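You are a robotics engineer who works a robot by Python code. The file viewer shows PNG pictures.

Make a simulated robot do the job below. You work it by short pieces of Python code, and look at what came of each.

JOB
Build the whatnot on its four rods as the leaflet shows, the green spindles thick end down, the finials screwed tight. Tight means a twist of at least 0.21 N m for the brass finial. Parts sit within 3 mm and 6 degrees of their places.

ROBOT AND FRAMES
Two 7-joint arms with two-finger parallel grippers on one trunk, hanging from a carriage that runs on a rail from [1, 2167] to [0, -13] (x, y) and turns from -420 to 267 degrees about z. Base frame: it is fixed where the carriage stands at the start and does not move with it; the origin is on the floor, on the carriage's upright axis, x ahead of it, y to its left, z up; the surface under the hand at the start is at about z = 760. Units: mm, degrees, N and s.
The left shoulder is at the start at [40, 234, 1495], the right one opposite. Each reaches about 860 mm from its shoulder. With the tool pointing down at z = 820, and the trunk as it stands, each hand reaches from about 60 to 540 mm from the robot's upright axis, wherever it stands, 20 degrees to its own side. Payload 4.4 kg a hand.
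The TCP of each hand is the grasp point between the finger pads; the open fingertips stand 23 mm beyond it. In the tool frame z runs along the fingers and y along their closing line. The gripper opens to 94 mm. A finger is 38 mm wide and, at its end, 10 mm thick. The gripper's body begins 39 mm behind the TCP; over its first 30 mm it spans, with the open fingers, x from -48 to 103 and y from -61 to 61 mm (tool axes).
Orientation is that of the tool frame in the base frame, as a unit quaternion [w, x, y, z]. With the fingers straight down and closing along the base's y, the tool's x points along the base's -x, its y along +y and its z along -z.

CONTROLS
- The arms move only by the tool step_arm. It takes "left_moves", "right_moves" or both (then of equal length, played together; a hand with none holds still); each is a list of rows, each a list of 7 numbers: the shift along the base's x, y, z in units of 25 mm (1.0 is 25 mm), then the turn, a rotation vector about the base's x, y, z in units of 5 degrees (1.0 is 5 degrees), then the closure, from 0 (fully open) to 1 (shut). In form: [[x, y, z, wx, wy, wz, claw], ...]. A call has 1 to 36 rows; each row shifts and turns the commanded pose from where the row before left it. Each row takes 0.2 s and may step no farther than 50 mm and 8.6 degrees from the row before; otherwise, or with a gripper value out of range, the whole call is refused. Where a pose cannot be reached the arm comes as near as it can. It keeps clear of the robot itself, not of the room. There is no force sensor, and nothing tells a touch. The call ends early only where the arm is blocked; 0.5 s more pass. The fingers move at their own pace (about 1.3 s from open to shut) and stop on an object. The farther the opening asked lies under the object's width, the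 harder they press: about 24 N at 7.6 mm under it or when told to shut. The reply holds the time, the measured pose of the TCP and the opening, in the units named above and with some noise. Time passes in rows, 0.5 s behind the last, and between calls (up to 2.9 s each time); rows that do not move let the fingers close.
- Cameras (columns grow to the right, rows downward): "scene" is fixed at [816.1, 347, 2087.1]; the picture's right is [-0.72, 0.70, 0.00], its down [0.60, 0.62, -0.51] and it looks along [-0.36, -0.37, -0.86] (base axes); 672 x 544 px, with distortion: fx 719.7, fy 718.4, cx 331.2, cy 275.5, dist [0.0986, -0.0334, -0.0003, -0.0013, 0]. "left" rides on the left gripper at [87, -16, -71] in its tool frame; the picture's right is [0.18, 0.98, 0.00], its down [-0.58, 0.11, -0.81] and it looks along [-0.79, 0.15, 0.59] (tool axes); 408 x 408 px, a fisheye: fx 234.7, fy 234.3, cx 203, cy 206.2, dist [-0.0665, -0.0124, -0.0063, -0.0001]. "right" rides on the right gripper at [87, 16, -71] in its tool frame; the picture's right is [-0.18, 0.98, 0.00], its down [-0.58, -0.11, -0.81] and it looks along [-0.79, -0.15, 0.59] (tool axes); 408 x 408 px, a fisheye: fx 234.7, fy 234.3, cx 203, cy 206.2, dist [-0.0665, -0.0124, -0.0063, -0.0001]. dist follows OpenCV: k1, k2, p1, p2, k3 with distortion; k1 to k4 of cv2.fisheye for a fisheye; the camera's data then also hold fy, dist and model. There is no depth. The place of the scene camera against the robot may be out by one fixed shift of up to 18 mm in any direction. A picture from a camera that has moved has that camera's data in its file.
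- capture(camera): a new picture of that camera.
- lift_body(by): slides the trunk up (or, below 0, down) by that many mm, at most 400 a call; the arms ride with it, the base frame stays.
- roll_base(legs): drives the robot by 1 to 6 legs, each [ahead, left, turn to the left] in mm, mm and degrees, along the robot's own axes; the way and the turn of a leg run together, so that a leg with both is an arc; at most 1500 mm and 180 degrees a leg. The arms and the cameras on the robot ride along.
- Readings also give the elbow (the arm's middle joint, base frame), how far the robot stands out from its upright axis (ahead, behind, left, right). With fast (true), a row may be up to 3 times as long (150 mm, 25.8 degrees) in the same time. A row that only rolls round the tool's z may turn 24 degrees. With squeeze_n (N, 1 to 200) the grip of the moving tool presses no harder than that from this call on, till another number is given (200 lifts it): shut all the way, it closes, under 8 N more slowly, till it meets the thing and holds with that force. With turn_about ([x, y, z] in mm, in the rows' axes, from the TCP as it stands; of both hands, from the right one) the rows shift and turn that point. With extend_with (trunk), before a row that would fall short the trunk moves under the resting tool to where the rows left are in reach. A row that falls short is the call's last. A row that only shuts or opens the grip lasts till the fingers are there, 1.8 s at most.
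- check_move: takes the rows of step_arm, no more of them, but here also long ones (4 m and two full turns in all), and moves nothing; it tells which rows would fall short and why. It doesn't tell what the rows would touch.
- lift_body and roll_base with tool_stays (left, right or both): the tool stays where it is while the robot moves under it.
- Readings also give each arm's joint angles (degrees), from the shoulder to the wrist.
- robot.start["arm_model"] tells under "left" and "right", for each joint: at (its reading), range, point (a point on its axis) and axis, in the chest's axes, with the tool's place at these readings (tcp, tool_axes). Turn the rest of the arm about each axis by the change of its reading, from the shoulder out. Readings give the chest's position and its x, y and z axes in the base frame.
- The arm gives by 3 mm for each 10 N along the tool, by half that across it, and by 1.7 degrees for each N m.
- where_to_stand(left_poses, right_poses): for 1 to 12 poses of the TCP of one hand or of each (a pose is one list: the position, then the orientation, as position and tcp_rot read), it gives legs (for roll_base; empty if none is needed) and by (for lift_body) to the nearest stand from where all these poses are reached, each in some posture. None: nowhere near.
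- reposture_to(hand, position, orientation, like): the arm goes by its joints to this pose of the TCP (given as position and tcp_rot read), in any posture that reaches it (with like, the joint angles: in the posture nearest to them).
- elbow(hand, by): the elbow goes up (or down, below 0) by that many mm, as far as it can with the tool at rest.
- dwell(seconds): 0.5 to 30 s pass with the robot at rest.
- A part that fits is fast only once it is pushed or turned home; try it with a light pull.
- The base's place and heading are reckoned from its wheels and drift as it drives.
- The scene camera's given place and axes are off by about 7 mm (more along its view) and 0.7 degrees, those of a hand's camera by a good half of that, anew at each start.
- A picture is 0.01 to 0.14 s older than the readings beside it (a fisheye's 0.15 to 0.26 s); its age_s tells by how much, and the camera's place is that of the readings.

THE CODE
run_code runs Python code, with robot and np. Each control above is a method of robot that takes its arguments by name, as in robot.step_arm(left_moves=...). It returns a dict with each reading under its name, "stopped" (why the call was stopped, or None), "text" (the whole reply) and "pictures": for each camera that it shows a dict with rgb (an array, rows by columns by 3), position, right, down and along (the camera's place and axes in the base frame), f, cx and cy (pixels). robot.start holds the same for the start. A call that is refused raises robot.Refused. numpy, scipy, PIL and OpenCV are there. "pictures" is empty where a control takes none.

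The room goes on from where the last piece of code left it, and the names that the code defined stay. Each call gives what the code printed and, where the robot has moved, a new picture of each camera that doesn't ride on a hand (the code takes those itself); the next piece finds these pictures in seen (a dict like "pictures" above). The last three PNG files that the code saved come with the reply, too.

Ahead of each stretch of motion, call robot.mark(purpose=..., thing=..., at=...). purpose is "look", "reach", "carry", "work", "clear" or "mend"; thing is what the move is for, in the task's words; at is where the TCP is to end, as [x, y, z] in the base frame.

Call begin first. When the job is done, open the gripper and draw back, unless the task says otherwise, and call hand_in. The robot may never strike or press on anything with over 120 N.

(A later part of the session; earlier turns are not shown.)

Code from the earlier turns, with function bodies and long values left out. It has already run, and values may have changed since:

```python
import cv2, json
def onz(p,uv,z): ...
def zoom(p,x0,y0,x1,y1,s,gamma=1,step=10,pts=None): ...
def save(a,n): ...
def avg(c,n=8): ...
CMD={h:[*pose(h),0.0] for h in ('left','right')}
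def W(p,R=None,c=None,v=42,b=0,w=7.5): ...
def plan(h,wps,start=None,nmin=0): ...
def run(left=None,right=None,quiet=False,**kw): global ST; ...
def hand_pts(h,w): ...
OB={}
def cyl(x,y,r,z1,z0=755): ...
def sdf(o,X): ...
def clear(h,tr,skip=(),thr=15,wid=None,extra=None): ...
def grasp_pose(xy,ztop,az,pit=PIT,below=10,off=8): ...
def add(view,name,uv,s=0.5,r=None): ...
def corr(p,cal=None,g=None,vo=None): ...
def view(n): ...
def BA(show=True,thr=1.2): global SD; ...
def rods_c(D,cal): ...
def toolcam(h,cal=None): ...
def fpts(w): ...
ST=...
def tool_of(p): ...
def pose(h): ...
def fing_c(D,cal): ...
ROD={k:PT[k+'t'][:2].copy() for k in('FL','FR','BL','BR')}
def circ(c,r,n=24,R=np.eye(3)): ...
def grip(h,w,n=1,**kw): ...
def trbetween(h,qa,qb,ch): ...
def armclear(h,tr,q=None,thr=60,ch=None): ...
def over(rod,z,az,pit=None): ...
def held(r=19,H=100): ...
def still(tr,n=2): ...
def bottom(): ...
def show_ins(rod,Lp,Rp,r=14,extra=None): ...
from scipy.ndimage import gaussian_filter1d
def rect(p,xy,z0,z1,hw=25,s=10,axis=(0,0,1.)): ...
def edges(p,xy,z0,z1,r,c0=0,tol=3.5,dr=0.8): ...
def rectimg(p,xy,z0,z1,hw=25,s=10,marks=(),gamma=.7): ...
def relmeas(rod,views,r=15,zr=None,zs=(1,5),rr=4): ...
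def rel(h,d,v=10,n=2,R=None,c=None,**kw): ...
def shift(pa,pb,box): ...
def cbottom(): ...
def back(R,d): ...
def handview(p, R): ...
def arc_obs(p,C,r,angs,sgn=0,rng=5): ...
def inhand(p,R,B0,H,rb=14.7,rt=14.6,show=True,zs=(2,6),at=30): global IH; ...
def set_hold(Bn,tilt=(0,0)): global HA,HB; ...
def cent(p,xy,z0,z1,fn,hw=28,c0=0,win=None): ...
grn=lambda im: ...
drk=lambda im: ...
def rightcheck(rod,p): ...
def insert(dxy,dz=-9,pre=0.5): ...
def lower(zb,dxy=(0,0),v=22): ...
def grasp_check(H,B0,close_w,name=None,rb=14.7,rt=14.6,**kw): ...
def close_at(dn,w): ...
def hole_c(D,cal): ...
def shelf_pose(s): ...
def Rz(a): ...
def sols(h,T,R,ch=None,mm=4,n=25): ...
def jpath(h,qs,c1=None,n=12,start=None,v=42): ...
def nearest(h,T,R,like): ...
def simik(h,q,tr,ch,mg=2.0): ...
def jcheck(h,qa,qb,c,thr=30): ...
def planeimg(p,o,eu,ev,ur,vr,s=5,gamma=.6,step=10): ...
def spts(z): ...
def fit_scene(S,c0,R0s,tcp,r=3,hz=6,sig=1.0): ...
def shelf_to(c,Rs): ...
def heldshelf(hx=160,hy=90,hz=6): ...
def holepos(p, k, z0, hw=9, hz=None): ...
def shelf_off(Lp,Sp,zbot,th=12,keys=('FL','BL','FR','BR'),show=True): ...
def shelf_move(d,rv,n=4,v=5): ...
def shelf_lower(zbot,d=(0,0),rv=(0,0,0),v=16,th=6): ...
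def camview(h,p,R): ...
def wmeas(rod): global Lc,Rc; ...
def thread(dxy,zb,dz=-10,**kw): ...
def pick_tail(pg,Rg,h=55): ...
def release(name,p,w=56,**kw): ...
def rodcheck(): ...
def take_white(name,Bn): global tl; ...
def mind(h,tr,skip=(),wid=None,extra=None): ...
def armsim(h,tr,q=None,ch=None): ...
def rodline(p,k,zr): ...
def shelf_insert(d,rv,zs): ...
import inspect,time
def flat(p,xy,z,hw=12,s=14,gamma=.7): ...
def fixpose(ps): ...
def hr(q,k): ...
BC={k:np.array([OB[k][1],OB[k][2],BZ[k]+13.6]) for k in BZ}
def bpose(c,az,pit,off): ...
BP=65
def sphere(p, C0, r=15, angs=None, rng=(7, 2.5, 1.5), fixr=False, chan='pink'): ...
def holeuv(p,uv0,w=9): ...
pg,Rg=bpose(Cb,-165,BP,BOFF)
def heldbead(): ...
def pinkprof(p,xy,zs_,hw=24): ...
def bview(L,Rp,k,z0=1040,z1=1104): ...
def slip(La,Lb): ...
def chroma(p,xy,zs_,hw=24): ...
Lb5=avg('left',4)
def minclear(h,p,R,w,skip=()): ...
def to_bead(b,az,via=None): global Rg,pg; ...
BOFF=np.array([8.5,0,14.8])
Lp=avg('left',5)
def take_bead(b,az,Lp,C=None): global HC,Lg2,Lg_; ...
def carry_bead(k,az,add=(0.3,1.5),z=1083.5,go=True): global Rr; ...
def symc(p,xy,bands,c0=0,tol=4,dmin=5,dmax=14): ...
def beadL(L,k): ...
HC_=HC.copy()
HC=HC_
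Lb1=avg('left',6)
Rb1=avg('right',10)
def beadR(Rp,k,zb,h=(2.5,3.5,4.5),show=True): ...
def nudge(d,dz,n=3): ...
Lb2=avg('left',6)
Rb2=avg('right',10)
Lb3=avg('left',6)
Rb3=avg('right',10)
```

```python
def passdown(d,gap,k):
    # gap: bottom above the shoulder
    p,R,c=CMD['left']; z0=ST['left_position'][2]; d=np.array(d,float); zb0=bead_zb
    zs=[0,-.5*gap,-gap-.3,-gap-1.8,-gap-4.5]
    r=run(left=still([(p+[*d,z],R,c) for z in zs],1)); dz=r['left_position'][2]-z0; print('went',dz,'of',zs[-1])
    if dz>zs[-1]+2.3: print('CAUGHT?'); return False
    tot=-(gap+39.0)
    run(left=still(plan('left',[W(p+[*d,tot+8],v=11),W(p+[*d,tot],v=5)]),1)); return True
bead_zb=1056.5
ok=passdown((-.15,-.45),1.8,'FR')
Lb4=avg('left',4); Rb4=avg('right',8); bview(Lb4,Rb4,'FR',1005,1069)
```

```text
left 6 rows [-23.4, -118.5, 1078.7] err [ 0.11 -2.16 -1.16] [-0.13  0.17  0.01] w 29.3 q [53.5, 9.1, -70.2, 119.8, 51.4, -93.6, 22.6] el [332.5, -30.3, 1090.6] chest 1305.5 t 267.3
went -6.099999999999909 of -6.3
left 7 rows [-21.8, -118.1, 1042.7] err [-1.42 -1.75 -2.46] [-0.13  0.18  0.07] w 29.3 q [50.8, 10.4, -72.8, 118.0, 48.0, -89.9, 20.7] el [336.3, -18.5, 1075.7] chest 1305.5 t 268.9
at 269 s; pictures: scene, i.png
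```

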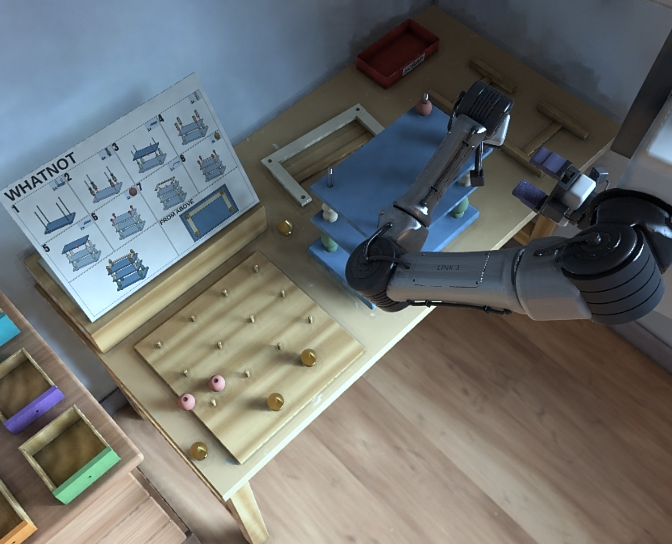

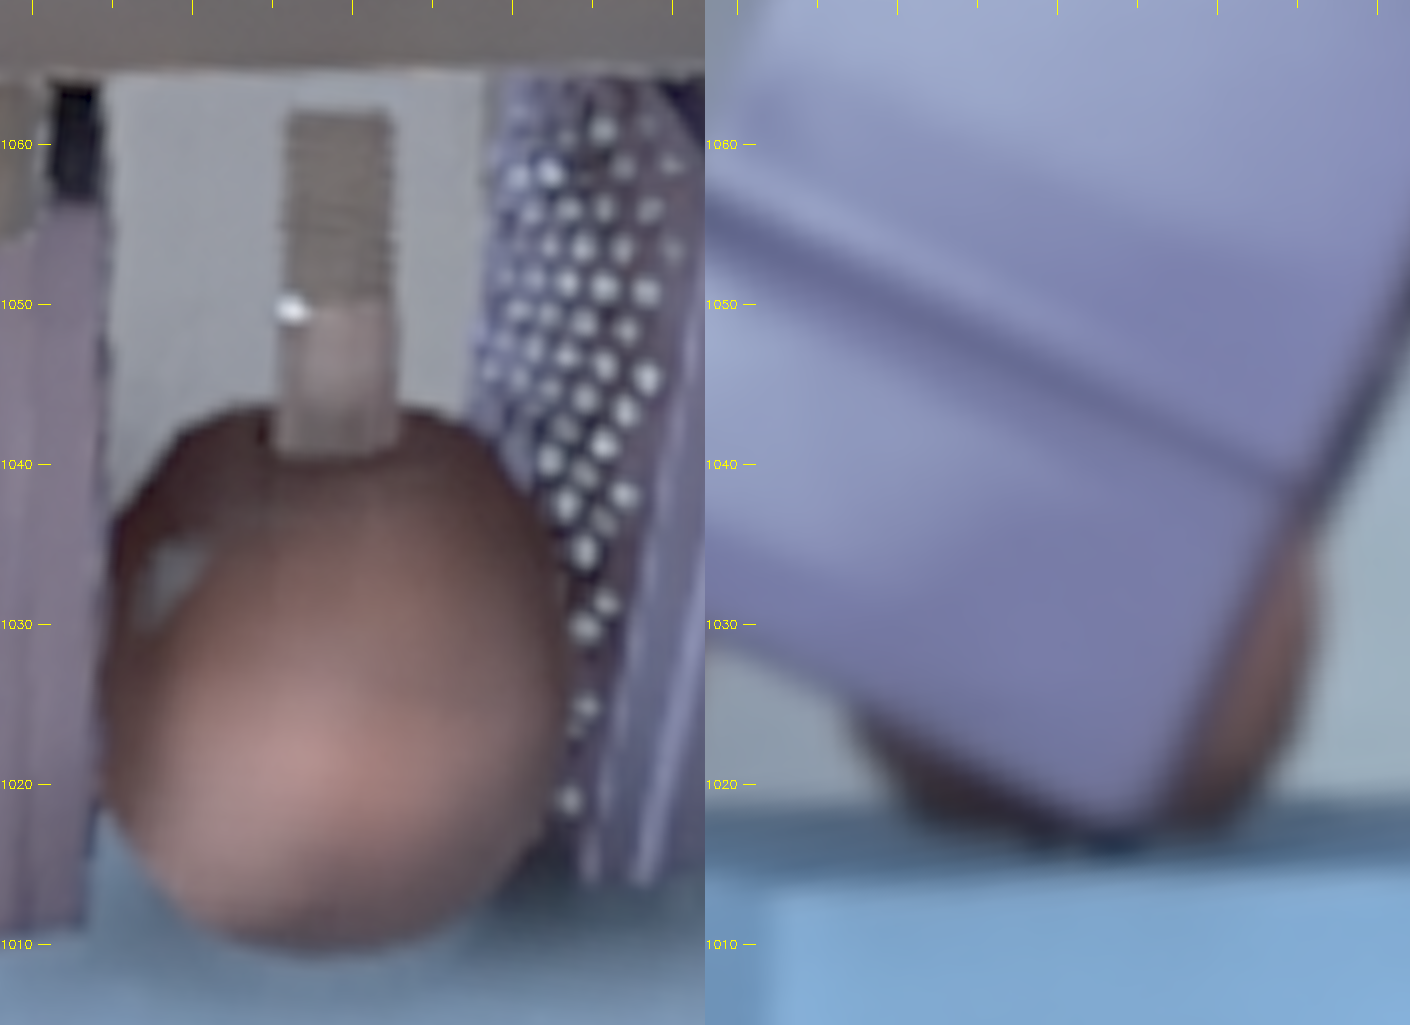

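```python
def next_bead(b,az,k,nm):
    global Lp
    p,R,c=CMD['left']; tr=to_bead(b,az); clear('left',tr,thr=22); armclear('left',tr,thr=40); mind('left',tr)
    OB['b'+k]=cyl(*ROD[k],16,1043,1014)
    robot.mark(purpose='clear',thing='pink bead',at=list(p+[0,0,70])); grip('left',44,quiet=True)
    robot.mark(purpose='reach',thing=nm,at=list(pg))
    run(left=still(tr,2)); Lp=avg('left',5)
    s=sphere(Lp,BC[b],r=16); t=(784.3-s['o'][2])/s['v'][2]; print(s['C'],s['o']+t*s['v'],s['rms'])
    save(zoom(Lp,140,50,280,170,6,.7,pts=s['U']),'a.png')
next_bead('b2',-110,'FR','third pink bead')
```

```text
clear: {('FR', 'fing'): (15.8, 0), ('shelf2', 'fing'): (10.6, 0), ('b2', 'fing'): (16.0, 23), ('b4', 'fing'): (21.7, 23)}
arm: {} margins [ 98.  32.  75.  12.  82.  18. 132.] end q [ 32.  51. -43.  62.  79. -52. -40.] elbow [ 542.  172. 1104.]
gate 10.6 False 333.0 True
left 26 rows [610.6, -186.7, 841.4] err [ 0.93 -1.82 -0.03] [-0.24  0.31  0.29] w 44.2 q [31.7, 50.5, -41.4, 60.5, 78.9, -52.0, -40.8] el [538.5, 167.5, 1102.5] chest 1305.5 t 275.0
[ 611.18 -181.3   785.8 ] [ 610.83 -183.09  784.3 ] 0.7576606442843938
at 275 s; pictures: scene, a.png
```

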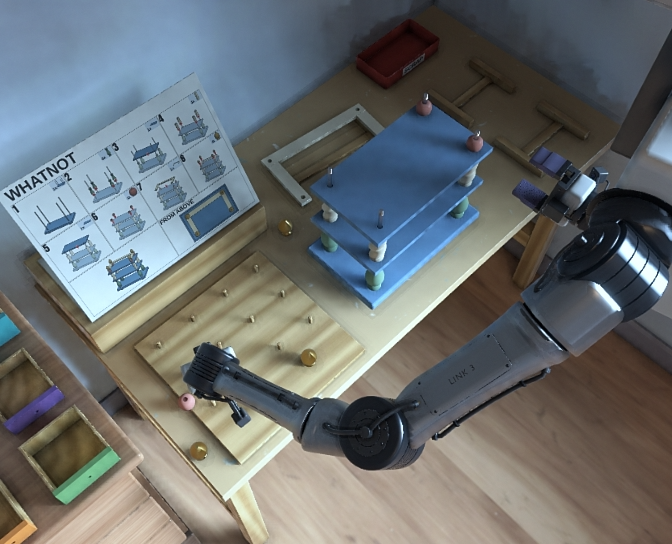

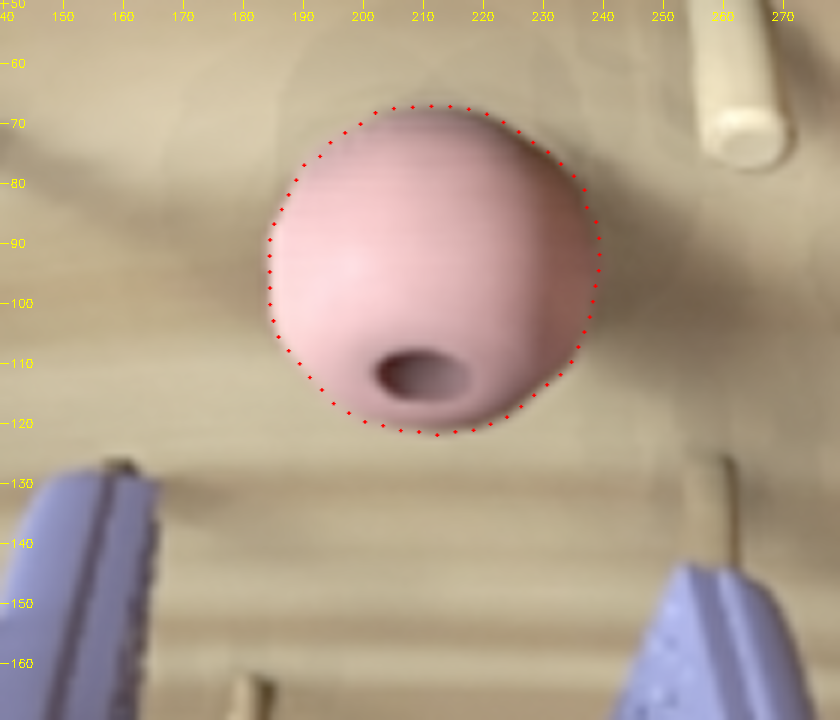

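```python
print(onz(corr(Lp),(264,72),786))
take_bead('b2',-110,Lp,C=np.array([610.9,-182.7,784.3]))
```

```text
[ 639.86 -161.58  786.  ]
(11.7, 'b4', 'fing') [ 0.93 -1.83 -0.03]
left 6 rows [608.3, -183.4, 799.3] err [-1.72 -2.86 -1.27] [-0.23  0.34  0.25] w 44.2 q [31.2, 45.8, -40.9, 52.0, 80.0, -49.1, -47.5] el [519.6, 156.5, 1081.4] chest 1305.5 t 276.4
in tool [11.61  1.01 12.66] 0.706400363691031
left 2 rows [609.8, -185.3, 799.7] err [-0.97 -2.51 -0.91] [-0.22  0.25  0.28] w 28.8 q [31.4, 45.8, -40.9, 51.9, 80.0, -49.3, -47.5] el [519.7, 153.4, 1083.1] chest 1305.5 t 277.5
held [11.72 -0.14 12.14] [204.16 186.39]
at 278 s; pictures: scene, a.png
```

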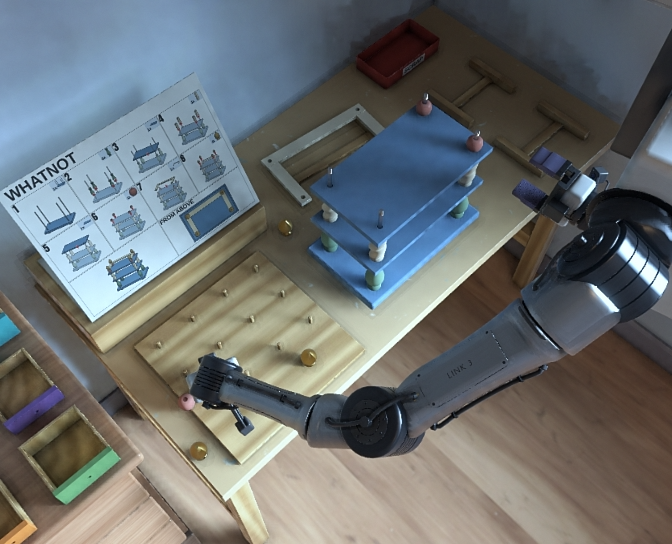

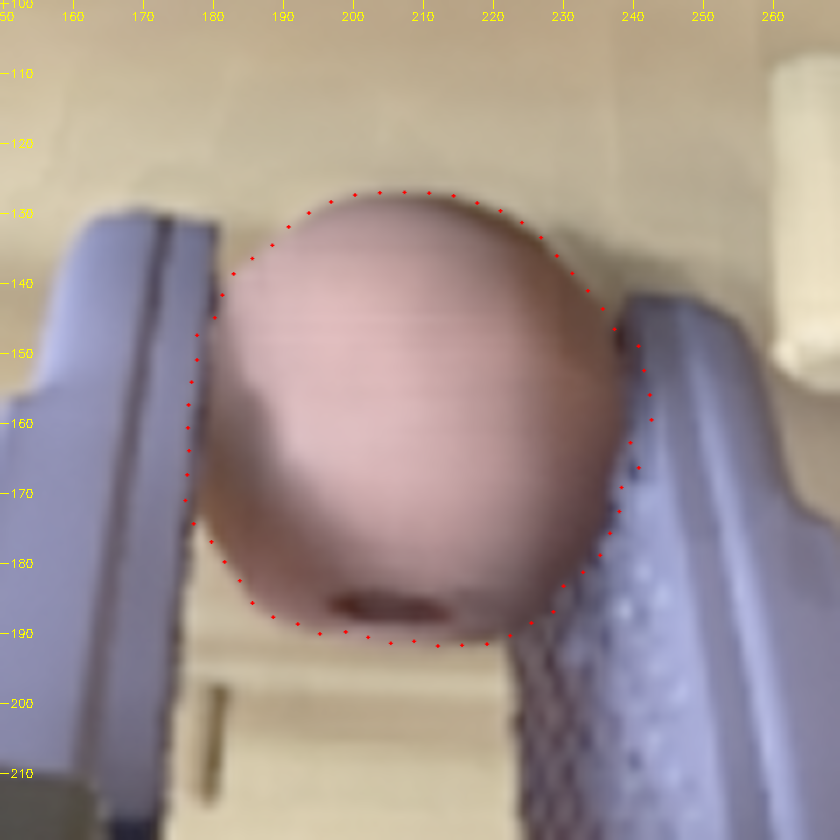

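```python
HC=np.array([10.3,-0.1,13.6])
carry_bead('BL',-138,add=(0.3,1.8),z=1083.2)
Lb1=avg('left',6); Rb1=avg('right',14); beadL(Lb1,'BL'); beadR(Rb1,'BL',1070); bview(Lb1,Rb1,'BL')
```

```text
clear: {('BL', 'part'): (6.4, 14), ('BL', 'fing'): (10.5, 14)}
arm: {} margins [ 97.  58.  93.  38.  85.  26. 127.] end q [ 50.  35. -54. 104.  63. -82.  -5.] elbow [ 481.   49. 1114.]
gate 22.7 False 494.0 True
left 20 rows [235.8, -250.4, 1098.2] err [-0.89  0.15 -1.73] [-0.31  0.22 -0.15] w 28.8 q [55.3, 35.2, -52.6, 106.0, 67.2, -85.7, -2.9] el [485.8, 37.1, 1141.5] chest 1307.2 t 281.6
   band 1064 -1.9   band 1090 -0.2
left: bead -1.8 rod [-1.3  -1.75] e [ 0.79 -0.62] off -0.54 C [ 238.97 -246.52 1081.44]
right: lumL lumR chrL chrR [[-12.2, 10.6, -8.0, 12.8], [-12.4, 10.7, -8.2, 12.8], [-14.4, 12.5, -10.2, 14.5]] lum c [-0.8  -0.85 -0.95] chr c [2.4  2.3  2.15]
  rod [[-0.2, 3.4], [1.6, 3.7], [-2.25, 3.75]] e [0.68 0.73]
at 282 s; pictures: scene, i.png
```

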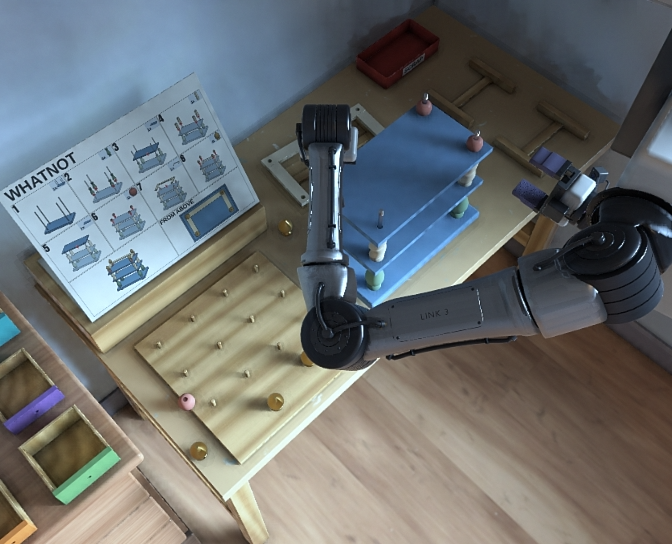

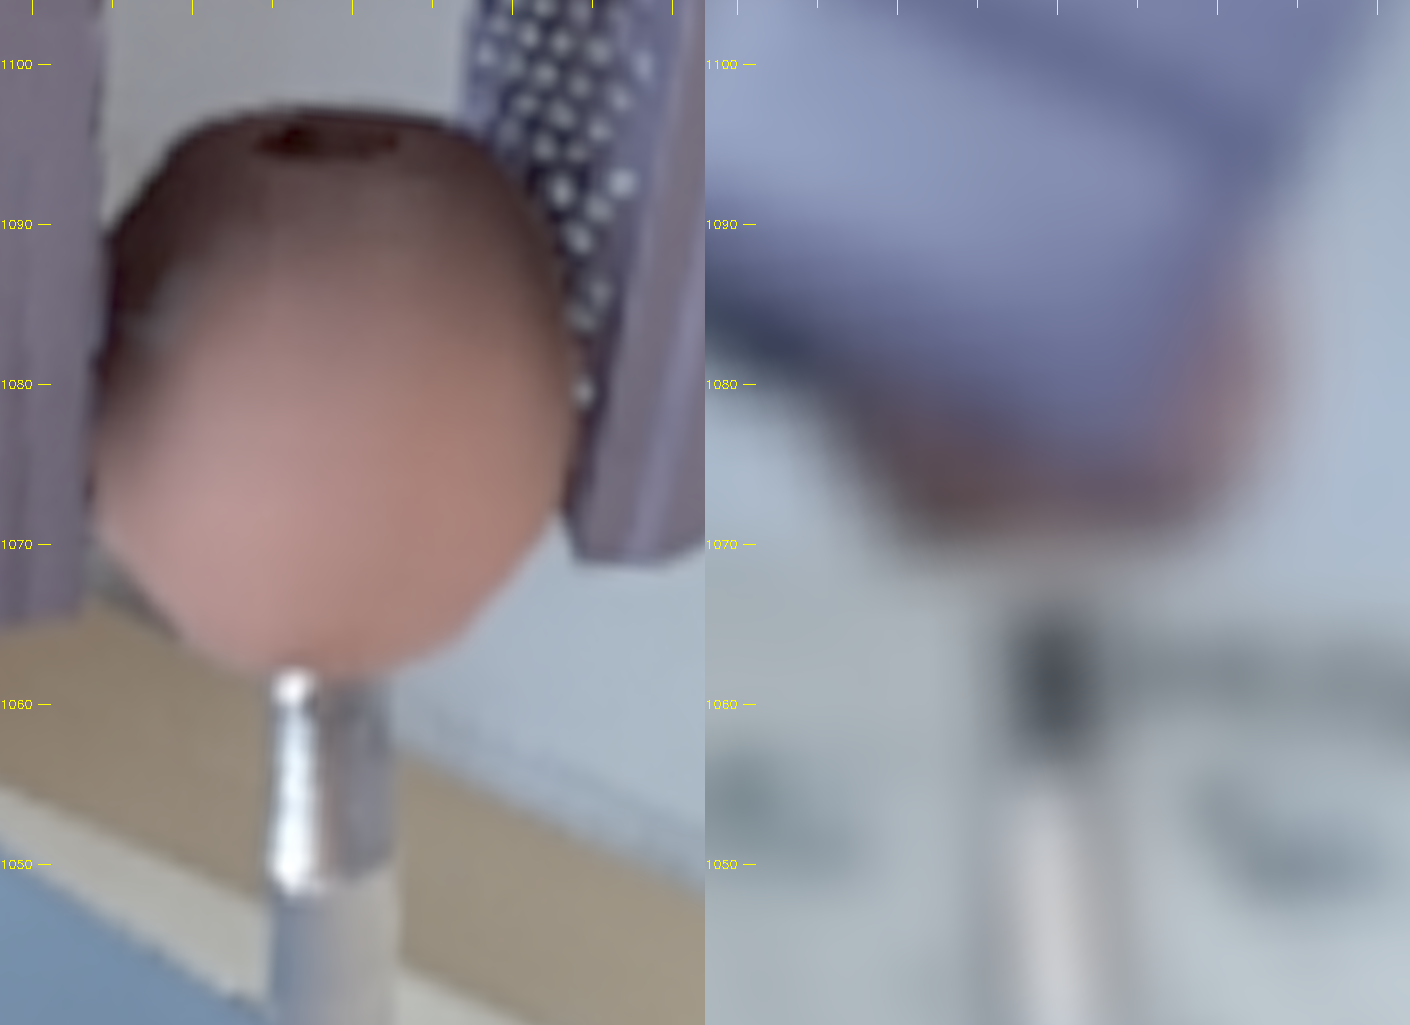

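```python
nudge((0.6,0.1),(-.5,-2,-4,-7,-10.5,-12.8))
Lb3=avg('left',6); Rb3=avg('right',14); beadL(Lb3,'BL'); beadR(Rb3,'BL',1057.2); bview(Lb3,Rb3,'BL',1025,1089)
print(shift(Rb1,Rb3,(232,95,250,135)),shift(Rb1,Rb3,(268,42,330,82)))
RF=fixpose([Rb1,Rb3]); beadR(RF[0],'BL',1070); beadR(RF[1],'BL',1057.2)
```

```text
left 9 rows [237.3, -250.1, 1084.7] err [-0.98 -1.15 -1.62] [-0.2   0.12 -0.11] w 28.8 q [54.1, 35.2, -53.0, 105.5, 66.2, -84.5, -3.7] el [481.7, 38.9, 1135.9] chest 1307.2 t 283.5
   band 1051 -0.7   band 1078 0.9
left: bead -0.6 rod [-0.9 -1.4] e [ 0.78 -0.62] off 0.25 C [ 239.51 -247.68 1068.76]
right: lumL lumR chrL chrR [[-13.4, 9.5, -9.3, 15.5], [-13.5, 11.3, -9.5, 15.4], [-13.6, 11.4, -9.6, 15.4]] lum c [-1.95 -1.1  -1.1 ] chr c [3.1  2.95 2.9 ]
  rod [[3.2, 4.1], [1.7, 3.7], [-2.15, 3.65]] e [0.68 0.73]
(array([-0.03,  0.03], dtype=float32), 0.99) (array([-0.09,  0.02], dtype=float32), 1.0)
right: lumL lumR chrL chrR [[-12.2, 10.6, -7.9, 12.9], [-12.3, 10.7, -8.2, 12.8], [-14.4, 12.5, -10.2, 14.6]] lum c [-0.8  -0.8  -0.95] chr c [2.5 2.3 2.2]
  rod [[-0.1, 3.4], [1.6, 3.7], [-2.2, 3.8]] e [0.68 0.73]
right: lumL lumR chrL chrR [[-13.4, 9.5, -9.4, 15.4], [-13.5, 11.3, -9.5, 15.4], [-13.6, 11.3, -9.6, 15.3]] lum c [-1.95 -1.1  -1.15] chr c [3.   2.95 2.85]
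  rod [[3.2, 4.1], [1.65, 3.65], [-2.15, 3.65]] e [0.68 0.73]
at 284 s; pictures: scene, i.png
```

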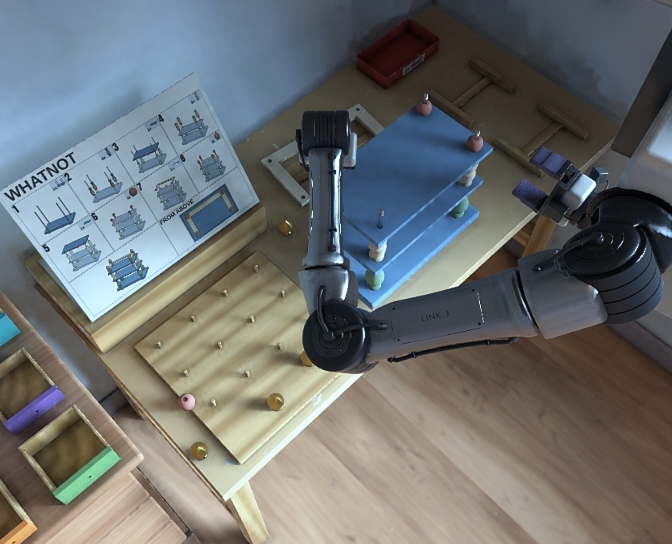

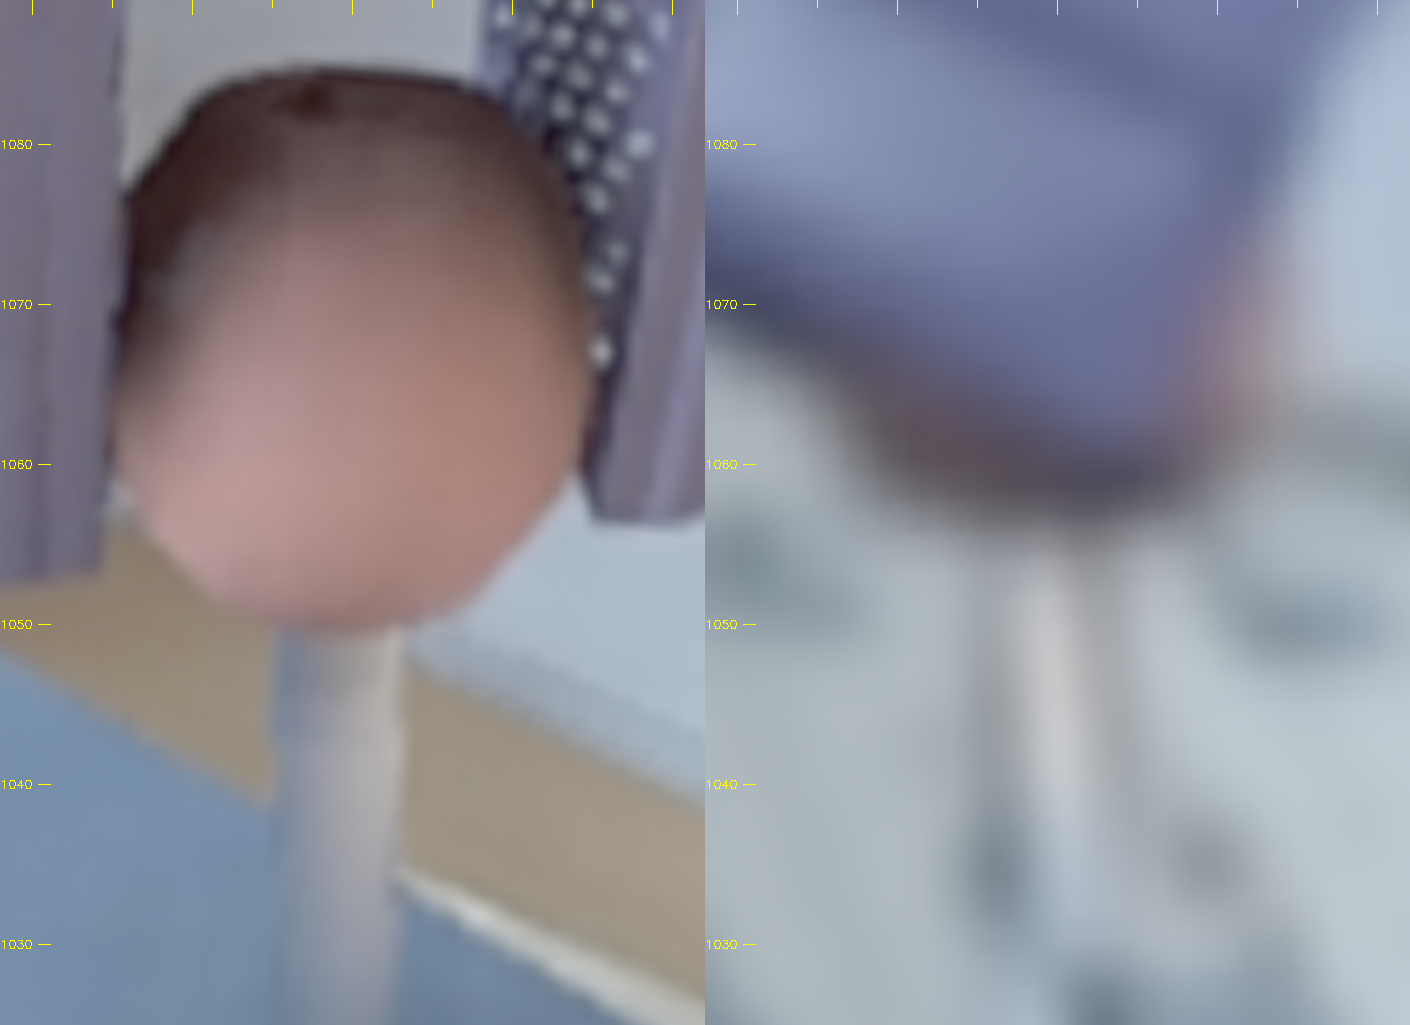

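```python
def handshift(Ra,Rb,k,za,dz,box=(-40,25),h=(12,60)):
    A,B=fixpose([Ra,Rb]); a=rect(A,ROD[k],za+h[0],za+h[1],hw=45,s=4)[0].mean(2); b=rect(B,ROD[k],za+dz+h[0],za+dz+h[1],hw=45,s=4)[0].mean(2)
    n=min(len(a),len(b)); a=a[:n];b=b[:n]; w=np.eye(2,3,dtype=np.float32); cc,w=cv2.findTransformECC(a/a.mean(),b/b.mean(),w,cv2.MOTION_TRANSLATION,(3,100,1e-6),None,5)
    print('hand shift along e',w[0,2]/4,'dz',dz-w[1,2]/4,cc); return w[0,2]/4
for h in ((12,60),(14,35),(35,80)): handshift(Rb1,Rb3,'BL',1070,-12.8,h=h)
```

```text
hand shift along e -0.19814725 dz -13.657455 0.9597762189110443
hand shift along e -0.4297856 dz -14.0021715 0.9601649185031533
hand shift along e 0.30609575 dz -13.512682 0.9691910743142478
at 284 s; pictures: none, as the robot has not moved
```

```python
ok=passdown((.22,.52),1.6,'BL')
Lb4=avg('left',4); Rb4=avg('right',8); bview(Lb4,Rb4,'BL',1005,1069)
```

```text
left 6 rows [238.4, -249.8, 1079.5] err [ 0.6  -2.56  0.33] [-0.11  0.27  0.01] w 28.8 q [53.7, 35.3, -53.1, 105.3, 66.1, -83.9, -4.0] el [485.3, 45.0, 1134.0] chest 1307.2 t 285.0
went -5.2000000000000455 of -6.1
left 7 rows [238.6, -249.4, 1045.0] err [ 0.17 -1.98 -0.56] [-0.28  0.15 -0.05] w 28.8 q [50.6, 35.3, -54.3, 103.9, 63.5, -80.6, -5.6] el [485.2, 50.7, 1119.4] chest 1307.2 t 286.6
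at 287 s; pictures: scene, i.png
```

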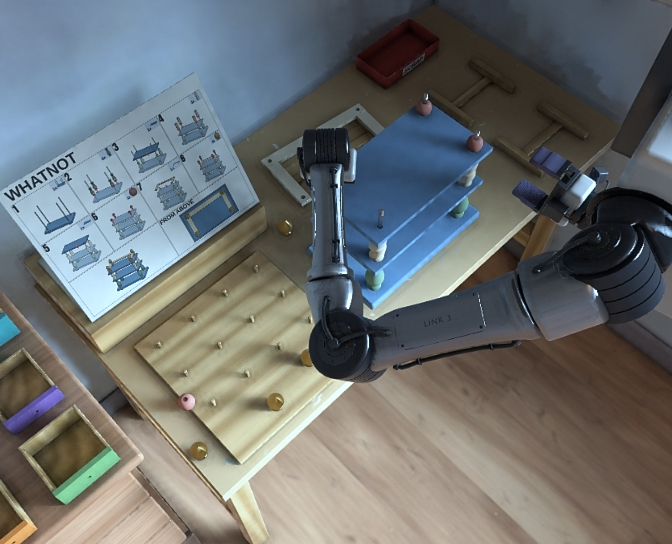

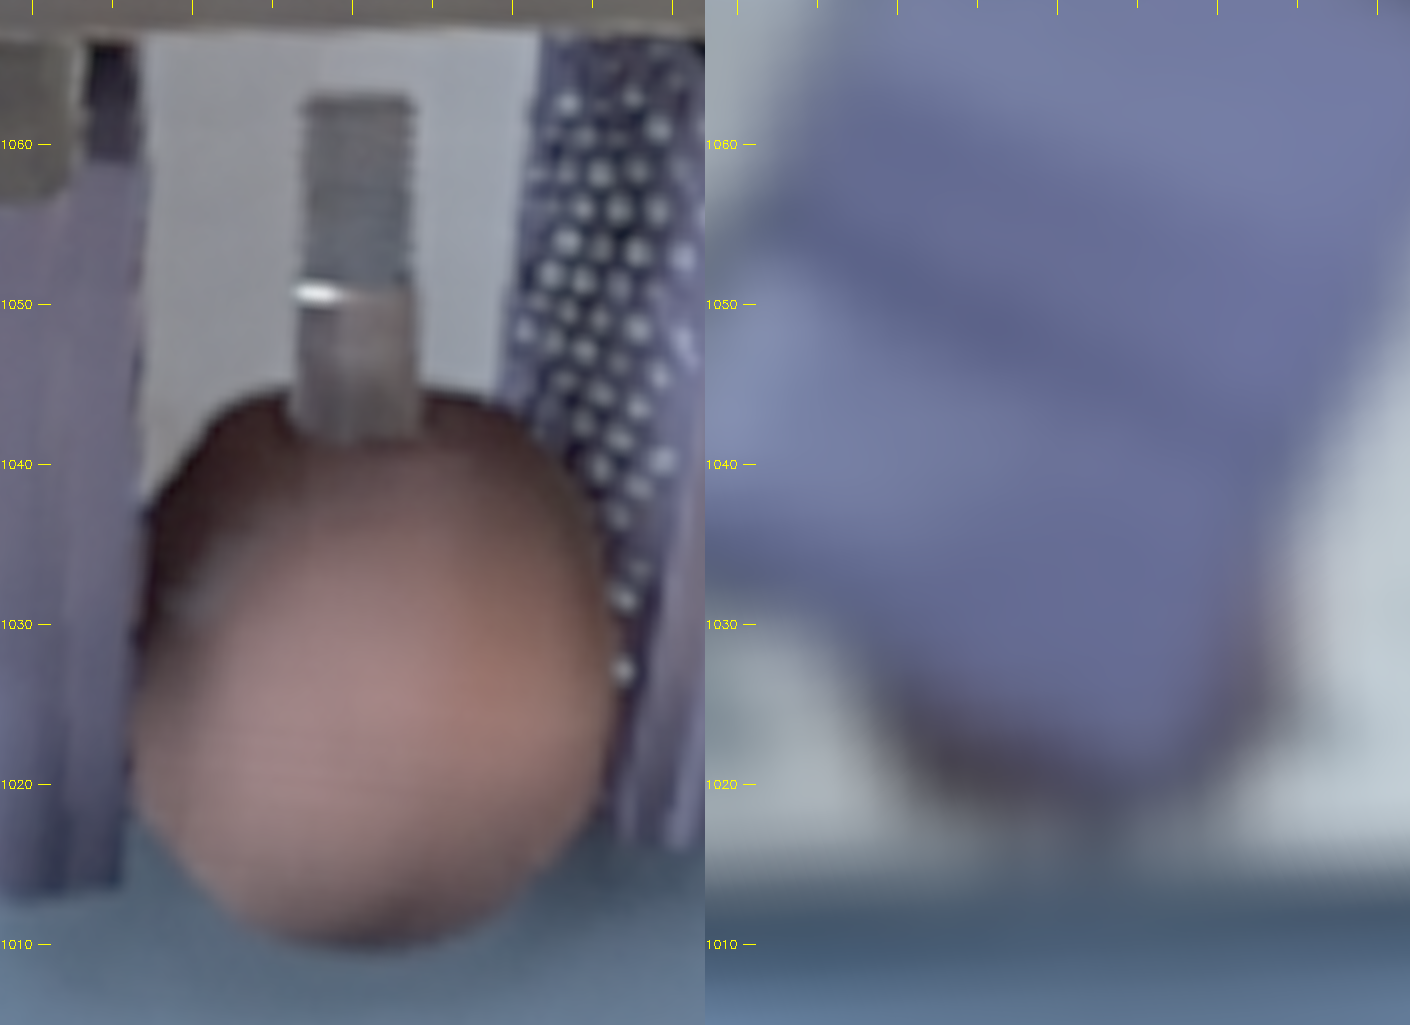

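```python
p,R,c=CMD['left']; run(left=[(p+[0,0,-1.4],R,c)],quiet=True)
next_bead('b4',-80,'BL','fourth pink bead')
```

```text
clear: {('BL', 'fing'): (17.1, 1), ('shelf2', 'fing'): (9.8, 0), ('b4', 'fing'): (16.0, 18)}
arm: {} margins [101.  58.  93.  35.  95.  29. 159.] end q [ 36.  48. -41.  51.  68. -47. -13.] elbow [ 532.  147. 1105.]
gate 9.8 False 484.0 True
left 21 rows [673.6, -199.0, 842.5] err [-0.9  -2.48  0.08] [-0.16  0.03  0.06] w 43.7 q [35.5, 47.8, -40.2, 51.0, 66.9, -47.6, -12.7] el [534.5, 148.5, 1100.2] chest 1303.8 t 292.1
[ 676.55 -198.01  781.3 ] [ 675.25 -194.6   784.3 ] 0.66872806637967
at 292 s; pictures: scene, a.png
```

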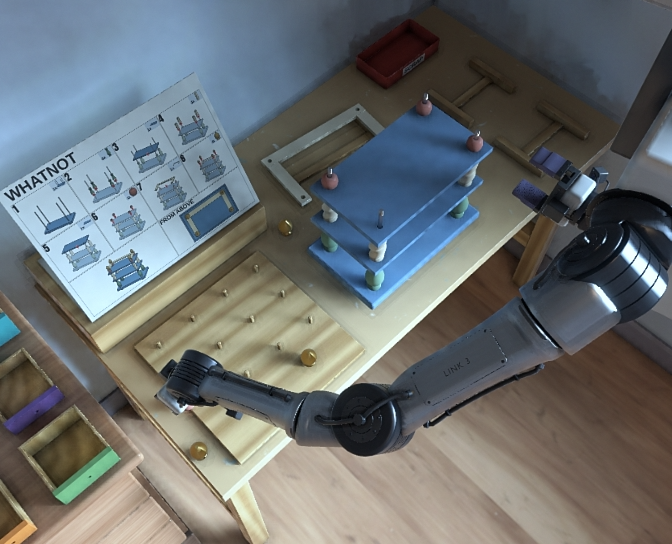

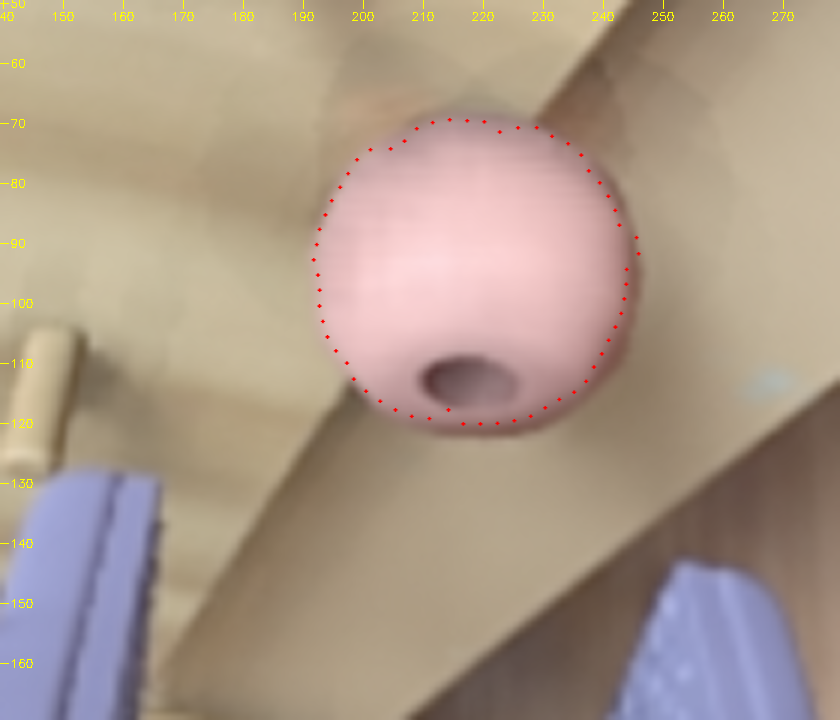

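```python
src=inspect.getsource(sphere).replace("g=np.linalg.norm(gaussian_filter1d(pr,5,axis=1,order=1),axis=2)","g=-gaussian_filter1d((pr[...,0]-pr[...,1])/(pr[...,0]+pr[...,1]+20),5,axis=1,order=1)").replace('def sphere','def sphere2'); exec(src)
s=sphere2(Lp,BC['b4'],r=16); t=(784.3-s['o'][2])/s['v'][2]; C=s['o']+t*s['v']; print(s['C'],C,onz(corr(Lp),(217.5,113.3),798.3))
e=tool_of(Lp)[0]-CMD['left'][0]; e[2]=-0.8; pg,Rg=bpose(C,-80,BP,BOFF); print(minclear('left',pg,Rg,44,skip=('b4','board','table')),e)
run(left=still(plan('left',[W(pg-e+[0,0,20],v=16,b=8),W(pg-e,v=9)]),2))
Lg_=avg('left',4); s=sphere2(handview(Lg_,Rg),Rg@BOFF,r=16); print(Rg.T@s['C'],Rg.T@sphere(handview(Lg_,Rg),Rg@BOFF,r=16)['C'])
save(zoom(Lg_,130,90,290,230,6,.7,pts=s['U']),'a.png')
```

```text
[ 674.29 -191.19  787.38] [ 675.64 -194.7   784.3 ] [ 675.42 -194.39  798.3 ]
(15.3, 'peg31', 'fing') [-0.9  -2.49 -0.8 ]
left 7 rows [675.8, -196.5, 800.7] err [-1.76 -3.43 -0.58] [-0.39 -0.01  0.17] w 43.7 q [36.3, 42.6, -39.2, 40.0, 69.3, -43.6, -21.3] el [514.4, 124.1, 1082.5] chest 1303.8 t 293.7
[10.83 -0.08 13.55] [ 7.83  0.74 16.1 ]
at 294 s; pictures: scene, a.png
```

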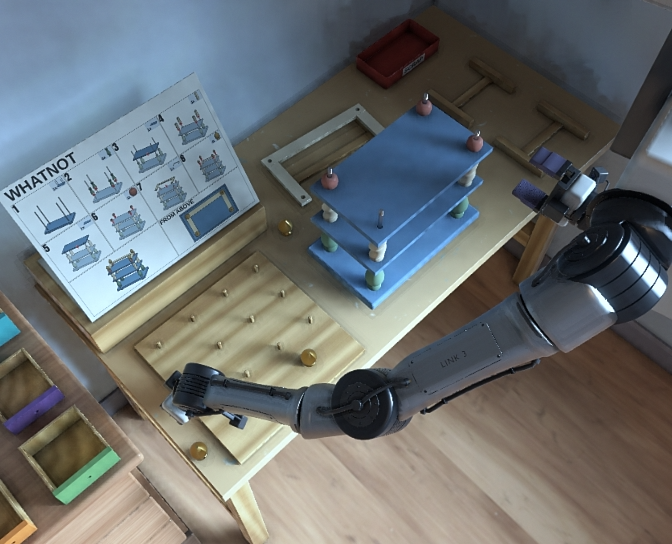

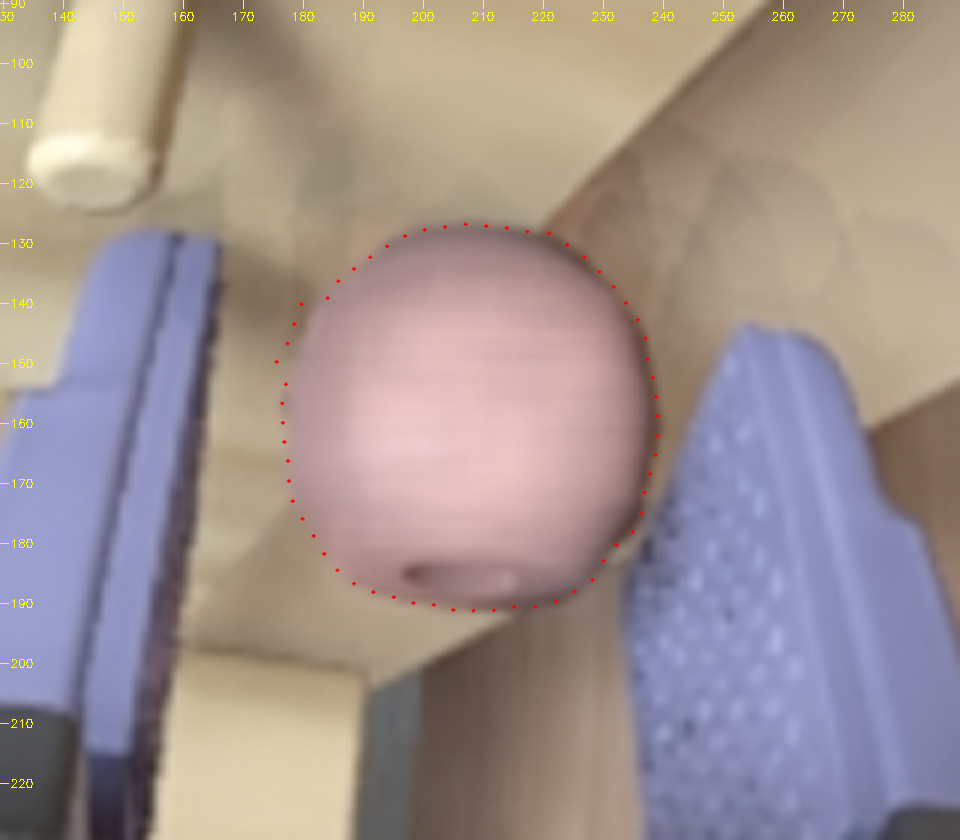

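```python
grip('left',20)
Lg2=avg('left',4); s=sphere(handview(Lg2,Rg),Rg@BOFF,r=16); print('held',Rg.T@s['C']); OB.pop('b4')
save(zoom(Lg2,150,100,270,220,7,.6,pts=s['U']),'a.png')
HC=np.array([8.6,-0.1,15.4])
for az in (-125,-140): carry_bead('FL',az,add=(0.3,1.6),z=1083.2,go=False)
```

```text
left 1 rows [675.5, -196.0, 800.7] err [-2.13 -1.07 -0.66] [-0.19  0.02  0.13] w 29.3 q [36.3, 42.7, -39.1, 39.9, 69.4, -43.6, -21.4] el [514.4, 124.1, 1082.5] chest 1303.8 t 294.6
held [10.06 -0.25 14.2 ]
clear: {('FL', 'part'): (6.5, 15), ('FL', 'fing'): (12.3, 15)}
arm: {} margins [ 95.  68.  95.   9.  92.  24. 148.] end q [ 39.  47. -52. 132.  54. -85.  21.] elbow [ 527.  131. 1103.]
gate 23.0 False 541.0 True
clear: {('FL', 'part'): (6.5, 15), ('FL', 'fing'): (12.0, 15)}
arm: {} margins [ 95.  68.  96.  12.  85.  27. 154.] end q [ 40.  48. -51. 130.  62. -82.   4.] elbow [ 532.  132. 1110.]
gate 22.9 False 545.0 True
at 295 s; pictures: scene, a.png
```

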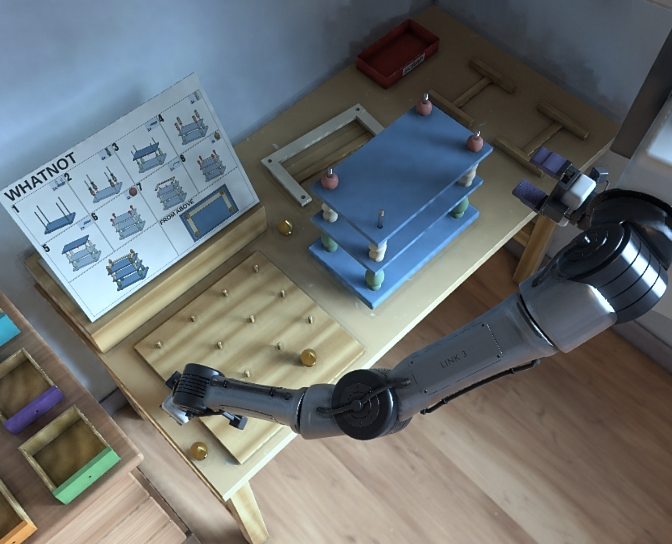

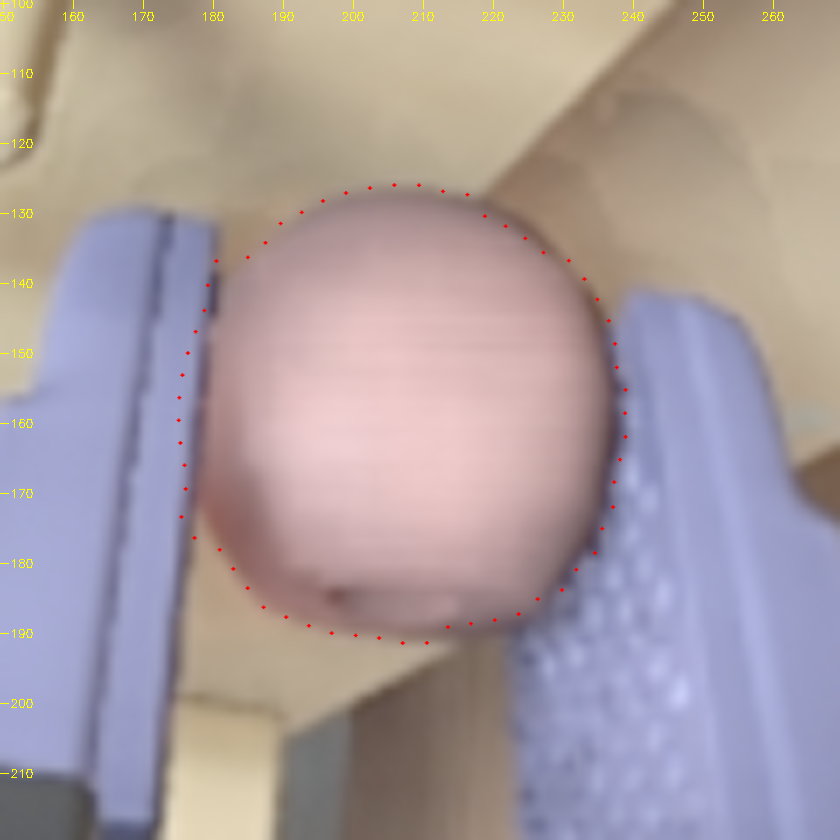

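```python
carry_bead('FL',-125,add=(0.5,1.6),z=1083.0)
Lb1=avg('left',6); Rb1=avg('right',14); beadL(Lb1,'FL'); beadR(Rb1,'FL',1070); bview(Lb1,Rb1,'FL')
```

```text
clear: {('FL', 'part'): (6.3, 15), ('FL', 'fing'): (12.3, 15)}
arm: {} margins [ 95.  68.  95.   9.  92.  24. 148.] end q [ 39.  47. -52. 132.  54. -85.  21.] elbow [ 527.  131. 1103.]
gate 22.8 False 541.0 True
left 21 rows [239.3, -121.7, 1098.2] err [ 0.86 -4.03 -0.71] [-0.09  0.13  0.03] w 29.3 q [45.5, 46.1, -49.4, 133.9, 60.5, -90.3, 23.8] el [531.4, 109.2, 1124.9] chest 1306.1 t 298.9
   band 1065 2.7   band 1091 3.9
left: bead 2.8 rod [0.85 0.2 ] e [ 0.89 -0.46] off 1.89 C [ 241.02 -120.85 1082.29]
right: lumL lumR chrL chrR [[-12.6, 11.2, -9.2, 13.1], [-12.7, 11.4, -9.3, 13.1], [-12.8, 11.5, -9.4, 13.1]] lum c [-0.7  -0.65 -0.65] chr c [1.95 1.9  1.85]
  rod [[-0.2, 3.4], [2.0, 3.4], [-0.25, 4.35]] e [0.49 0.87]
at 299 s; pictures: scene, i.png
```

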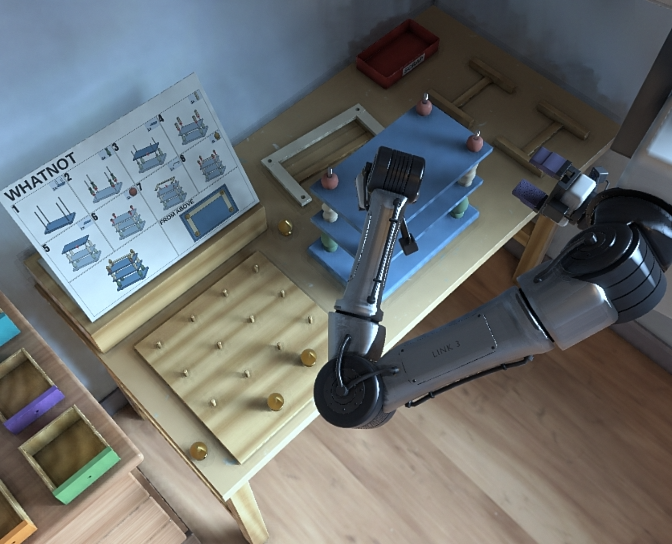

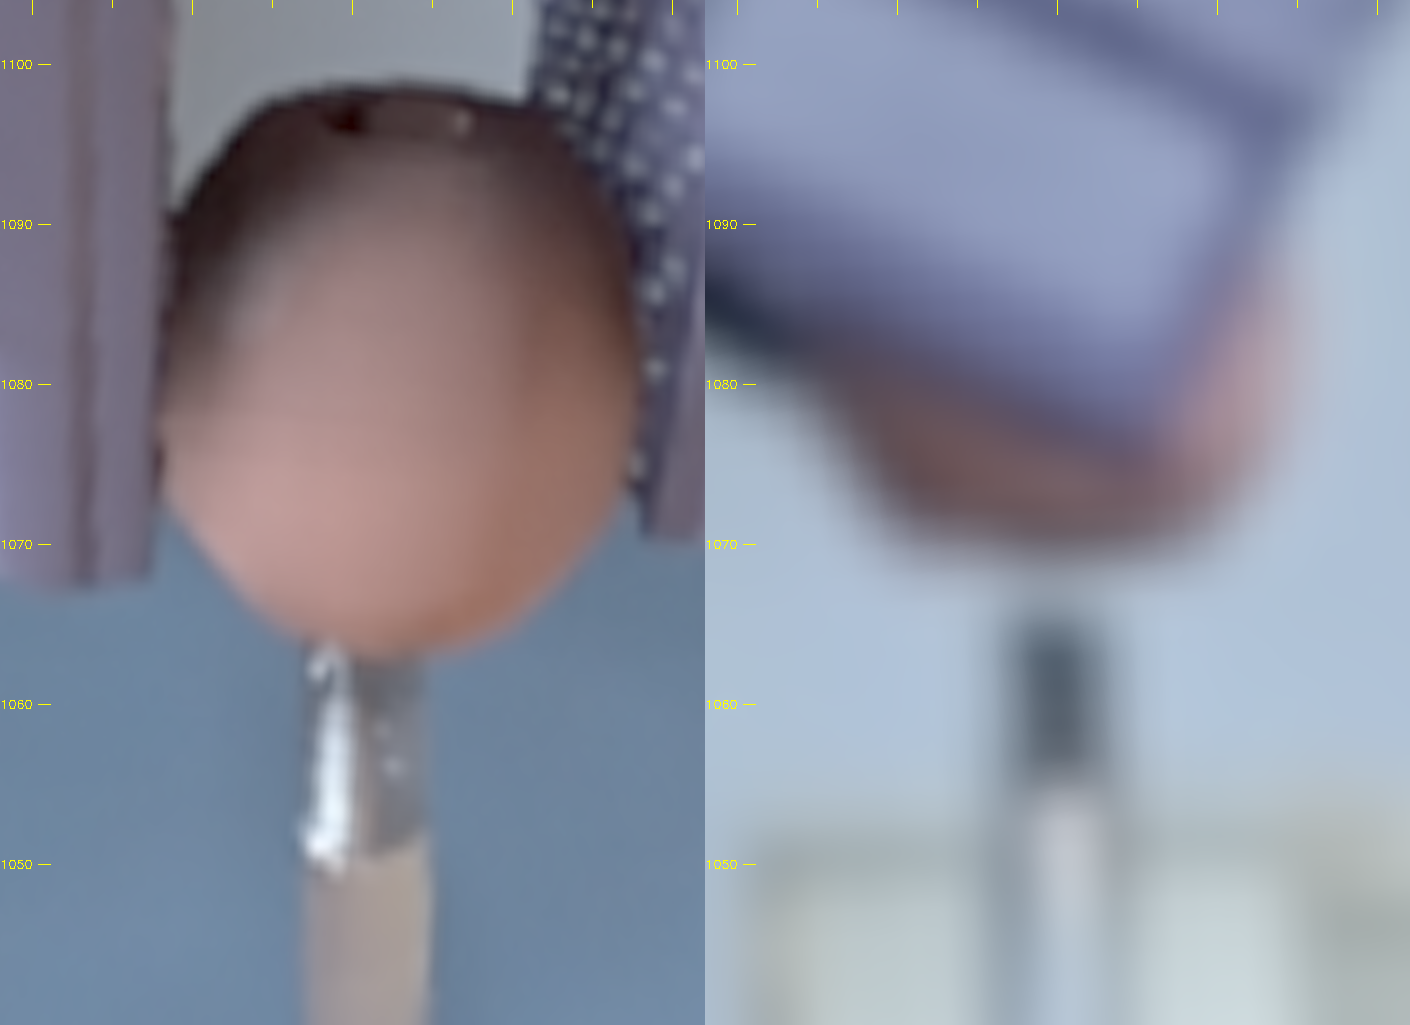

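```python
nudge((-1.15,1.1),(-.3,-1.3,-3.5,-7,-10.5,-12.3))
Lb3=avg('left',6); Rb3=avg('right',14); beadL(Lb3,'FL'); RF=fixpose([Rb1,Rb3]); beadR(RF[0],'FL',1070); beadR(RF[1],'FL',1057.5); bview(Lb3,RF[1],'FL',1025,1089)
print(shift(Rb1,Rb3,(232,95,250,135)))
for h in ((12,60),(14,35),(35,80)): handshift(Rb1,Rb3,'FL',1070,-12.3,h=h)
```

```text
left 9 rows [237.4, -119.5, 1088.0] err [-2.2  -3.2  -0.59] [-0.21  0.04 -0.06] w 29.3 q [44.0, 46.3, -50.1, 133.8, 58.8, -89.2, 23.5] el [531.3, 113.4, 1123.1] chest 1306.1 t 300.8
   band 1053 -2.2   band 1079 -0.5
left: bead -2.3 rod [-1.55 -1.55] e [ 0.91 -0.42] off -0.75 C [ 236.84 -118.97 1070.11]
right: lumL lumR chrL chrR [[-12.6, 11.2, -9.2, 13.1], [-12.7, 11.4, -9.3, 13.1], [-12.8, 11.6, -9.4, 13.2]] lum c [-0.7  -0.65 -0.6 ] chr c [1.95 1.9  1.9 ]
  rod [[-0.2, 3.4], [2.0, 3.4], [-0.2, 4.3]] e [0.49 0.87]
right: lumL lumR chrL chrR [[-10.6, 11.6, -7.1, 13.5], [-10.7, 11.7, -7.1, 13.6], [-12.2, 11.8, -7.3, 13.6]] lum c [ 0.5  0.5 -0.2] chr c [3.2  3.25 3.15]
  rod [[0.65, 4.25], [2.1, 3.4], [-0.1, 4.3]] e [0.49 0.87]
(array([0.  , 0.01], dtype=float32), 1.0)
hand shift along e 0.82112235 dz -11.460116 0.963503350852556
hand shift along e 1.0031064 dz -11.741733 0.9774581136114903
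hand shift along e 0.9742932 dz -11.668039 0.9164714532826436
at 301 s; pictures: scene, i.png
```

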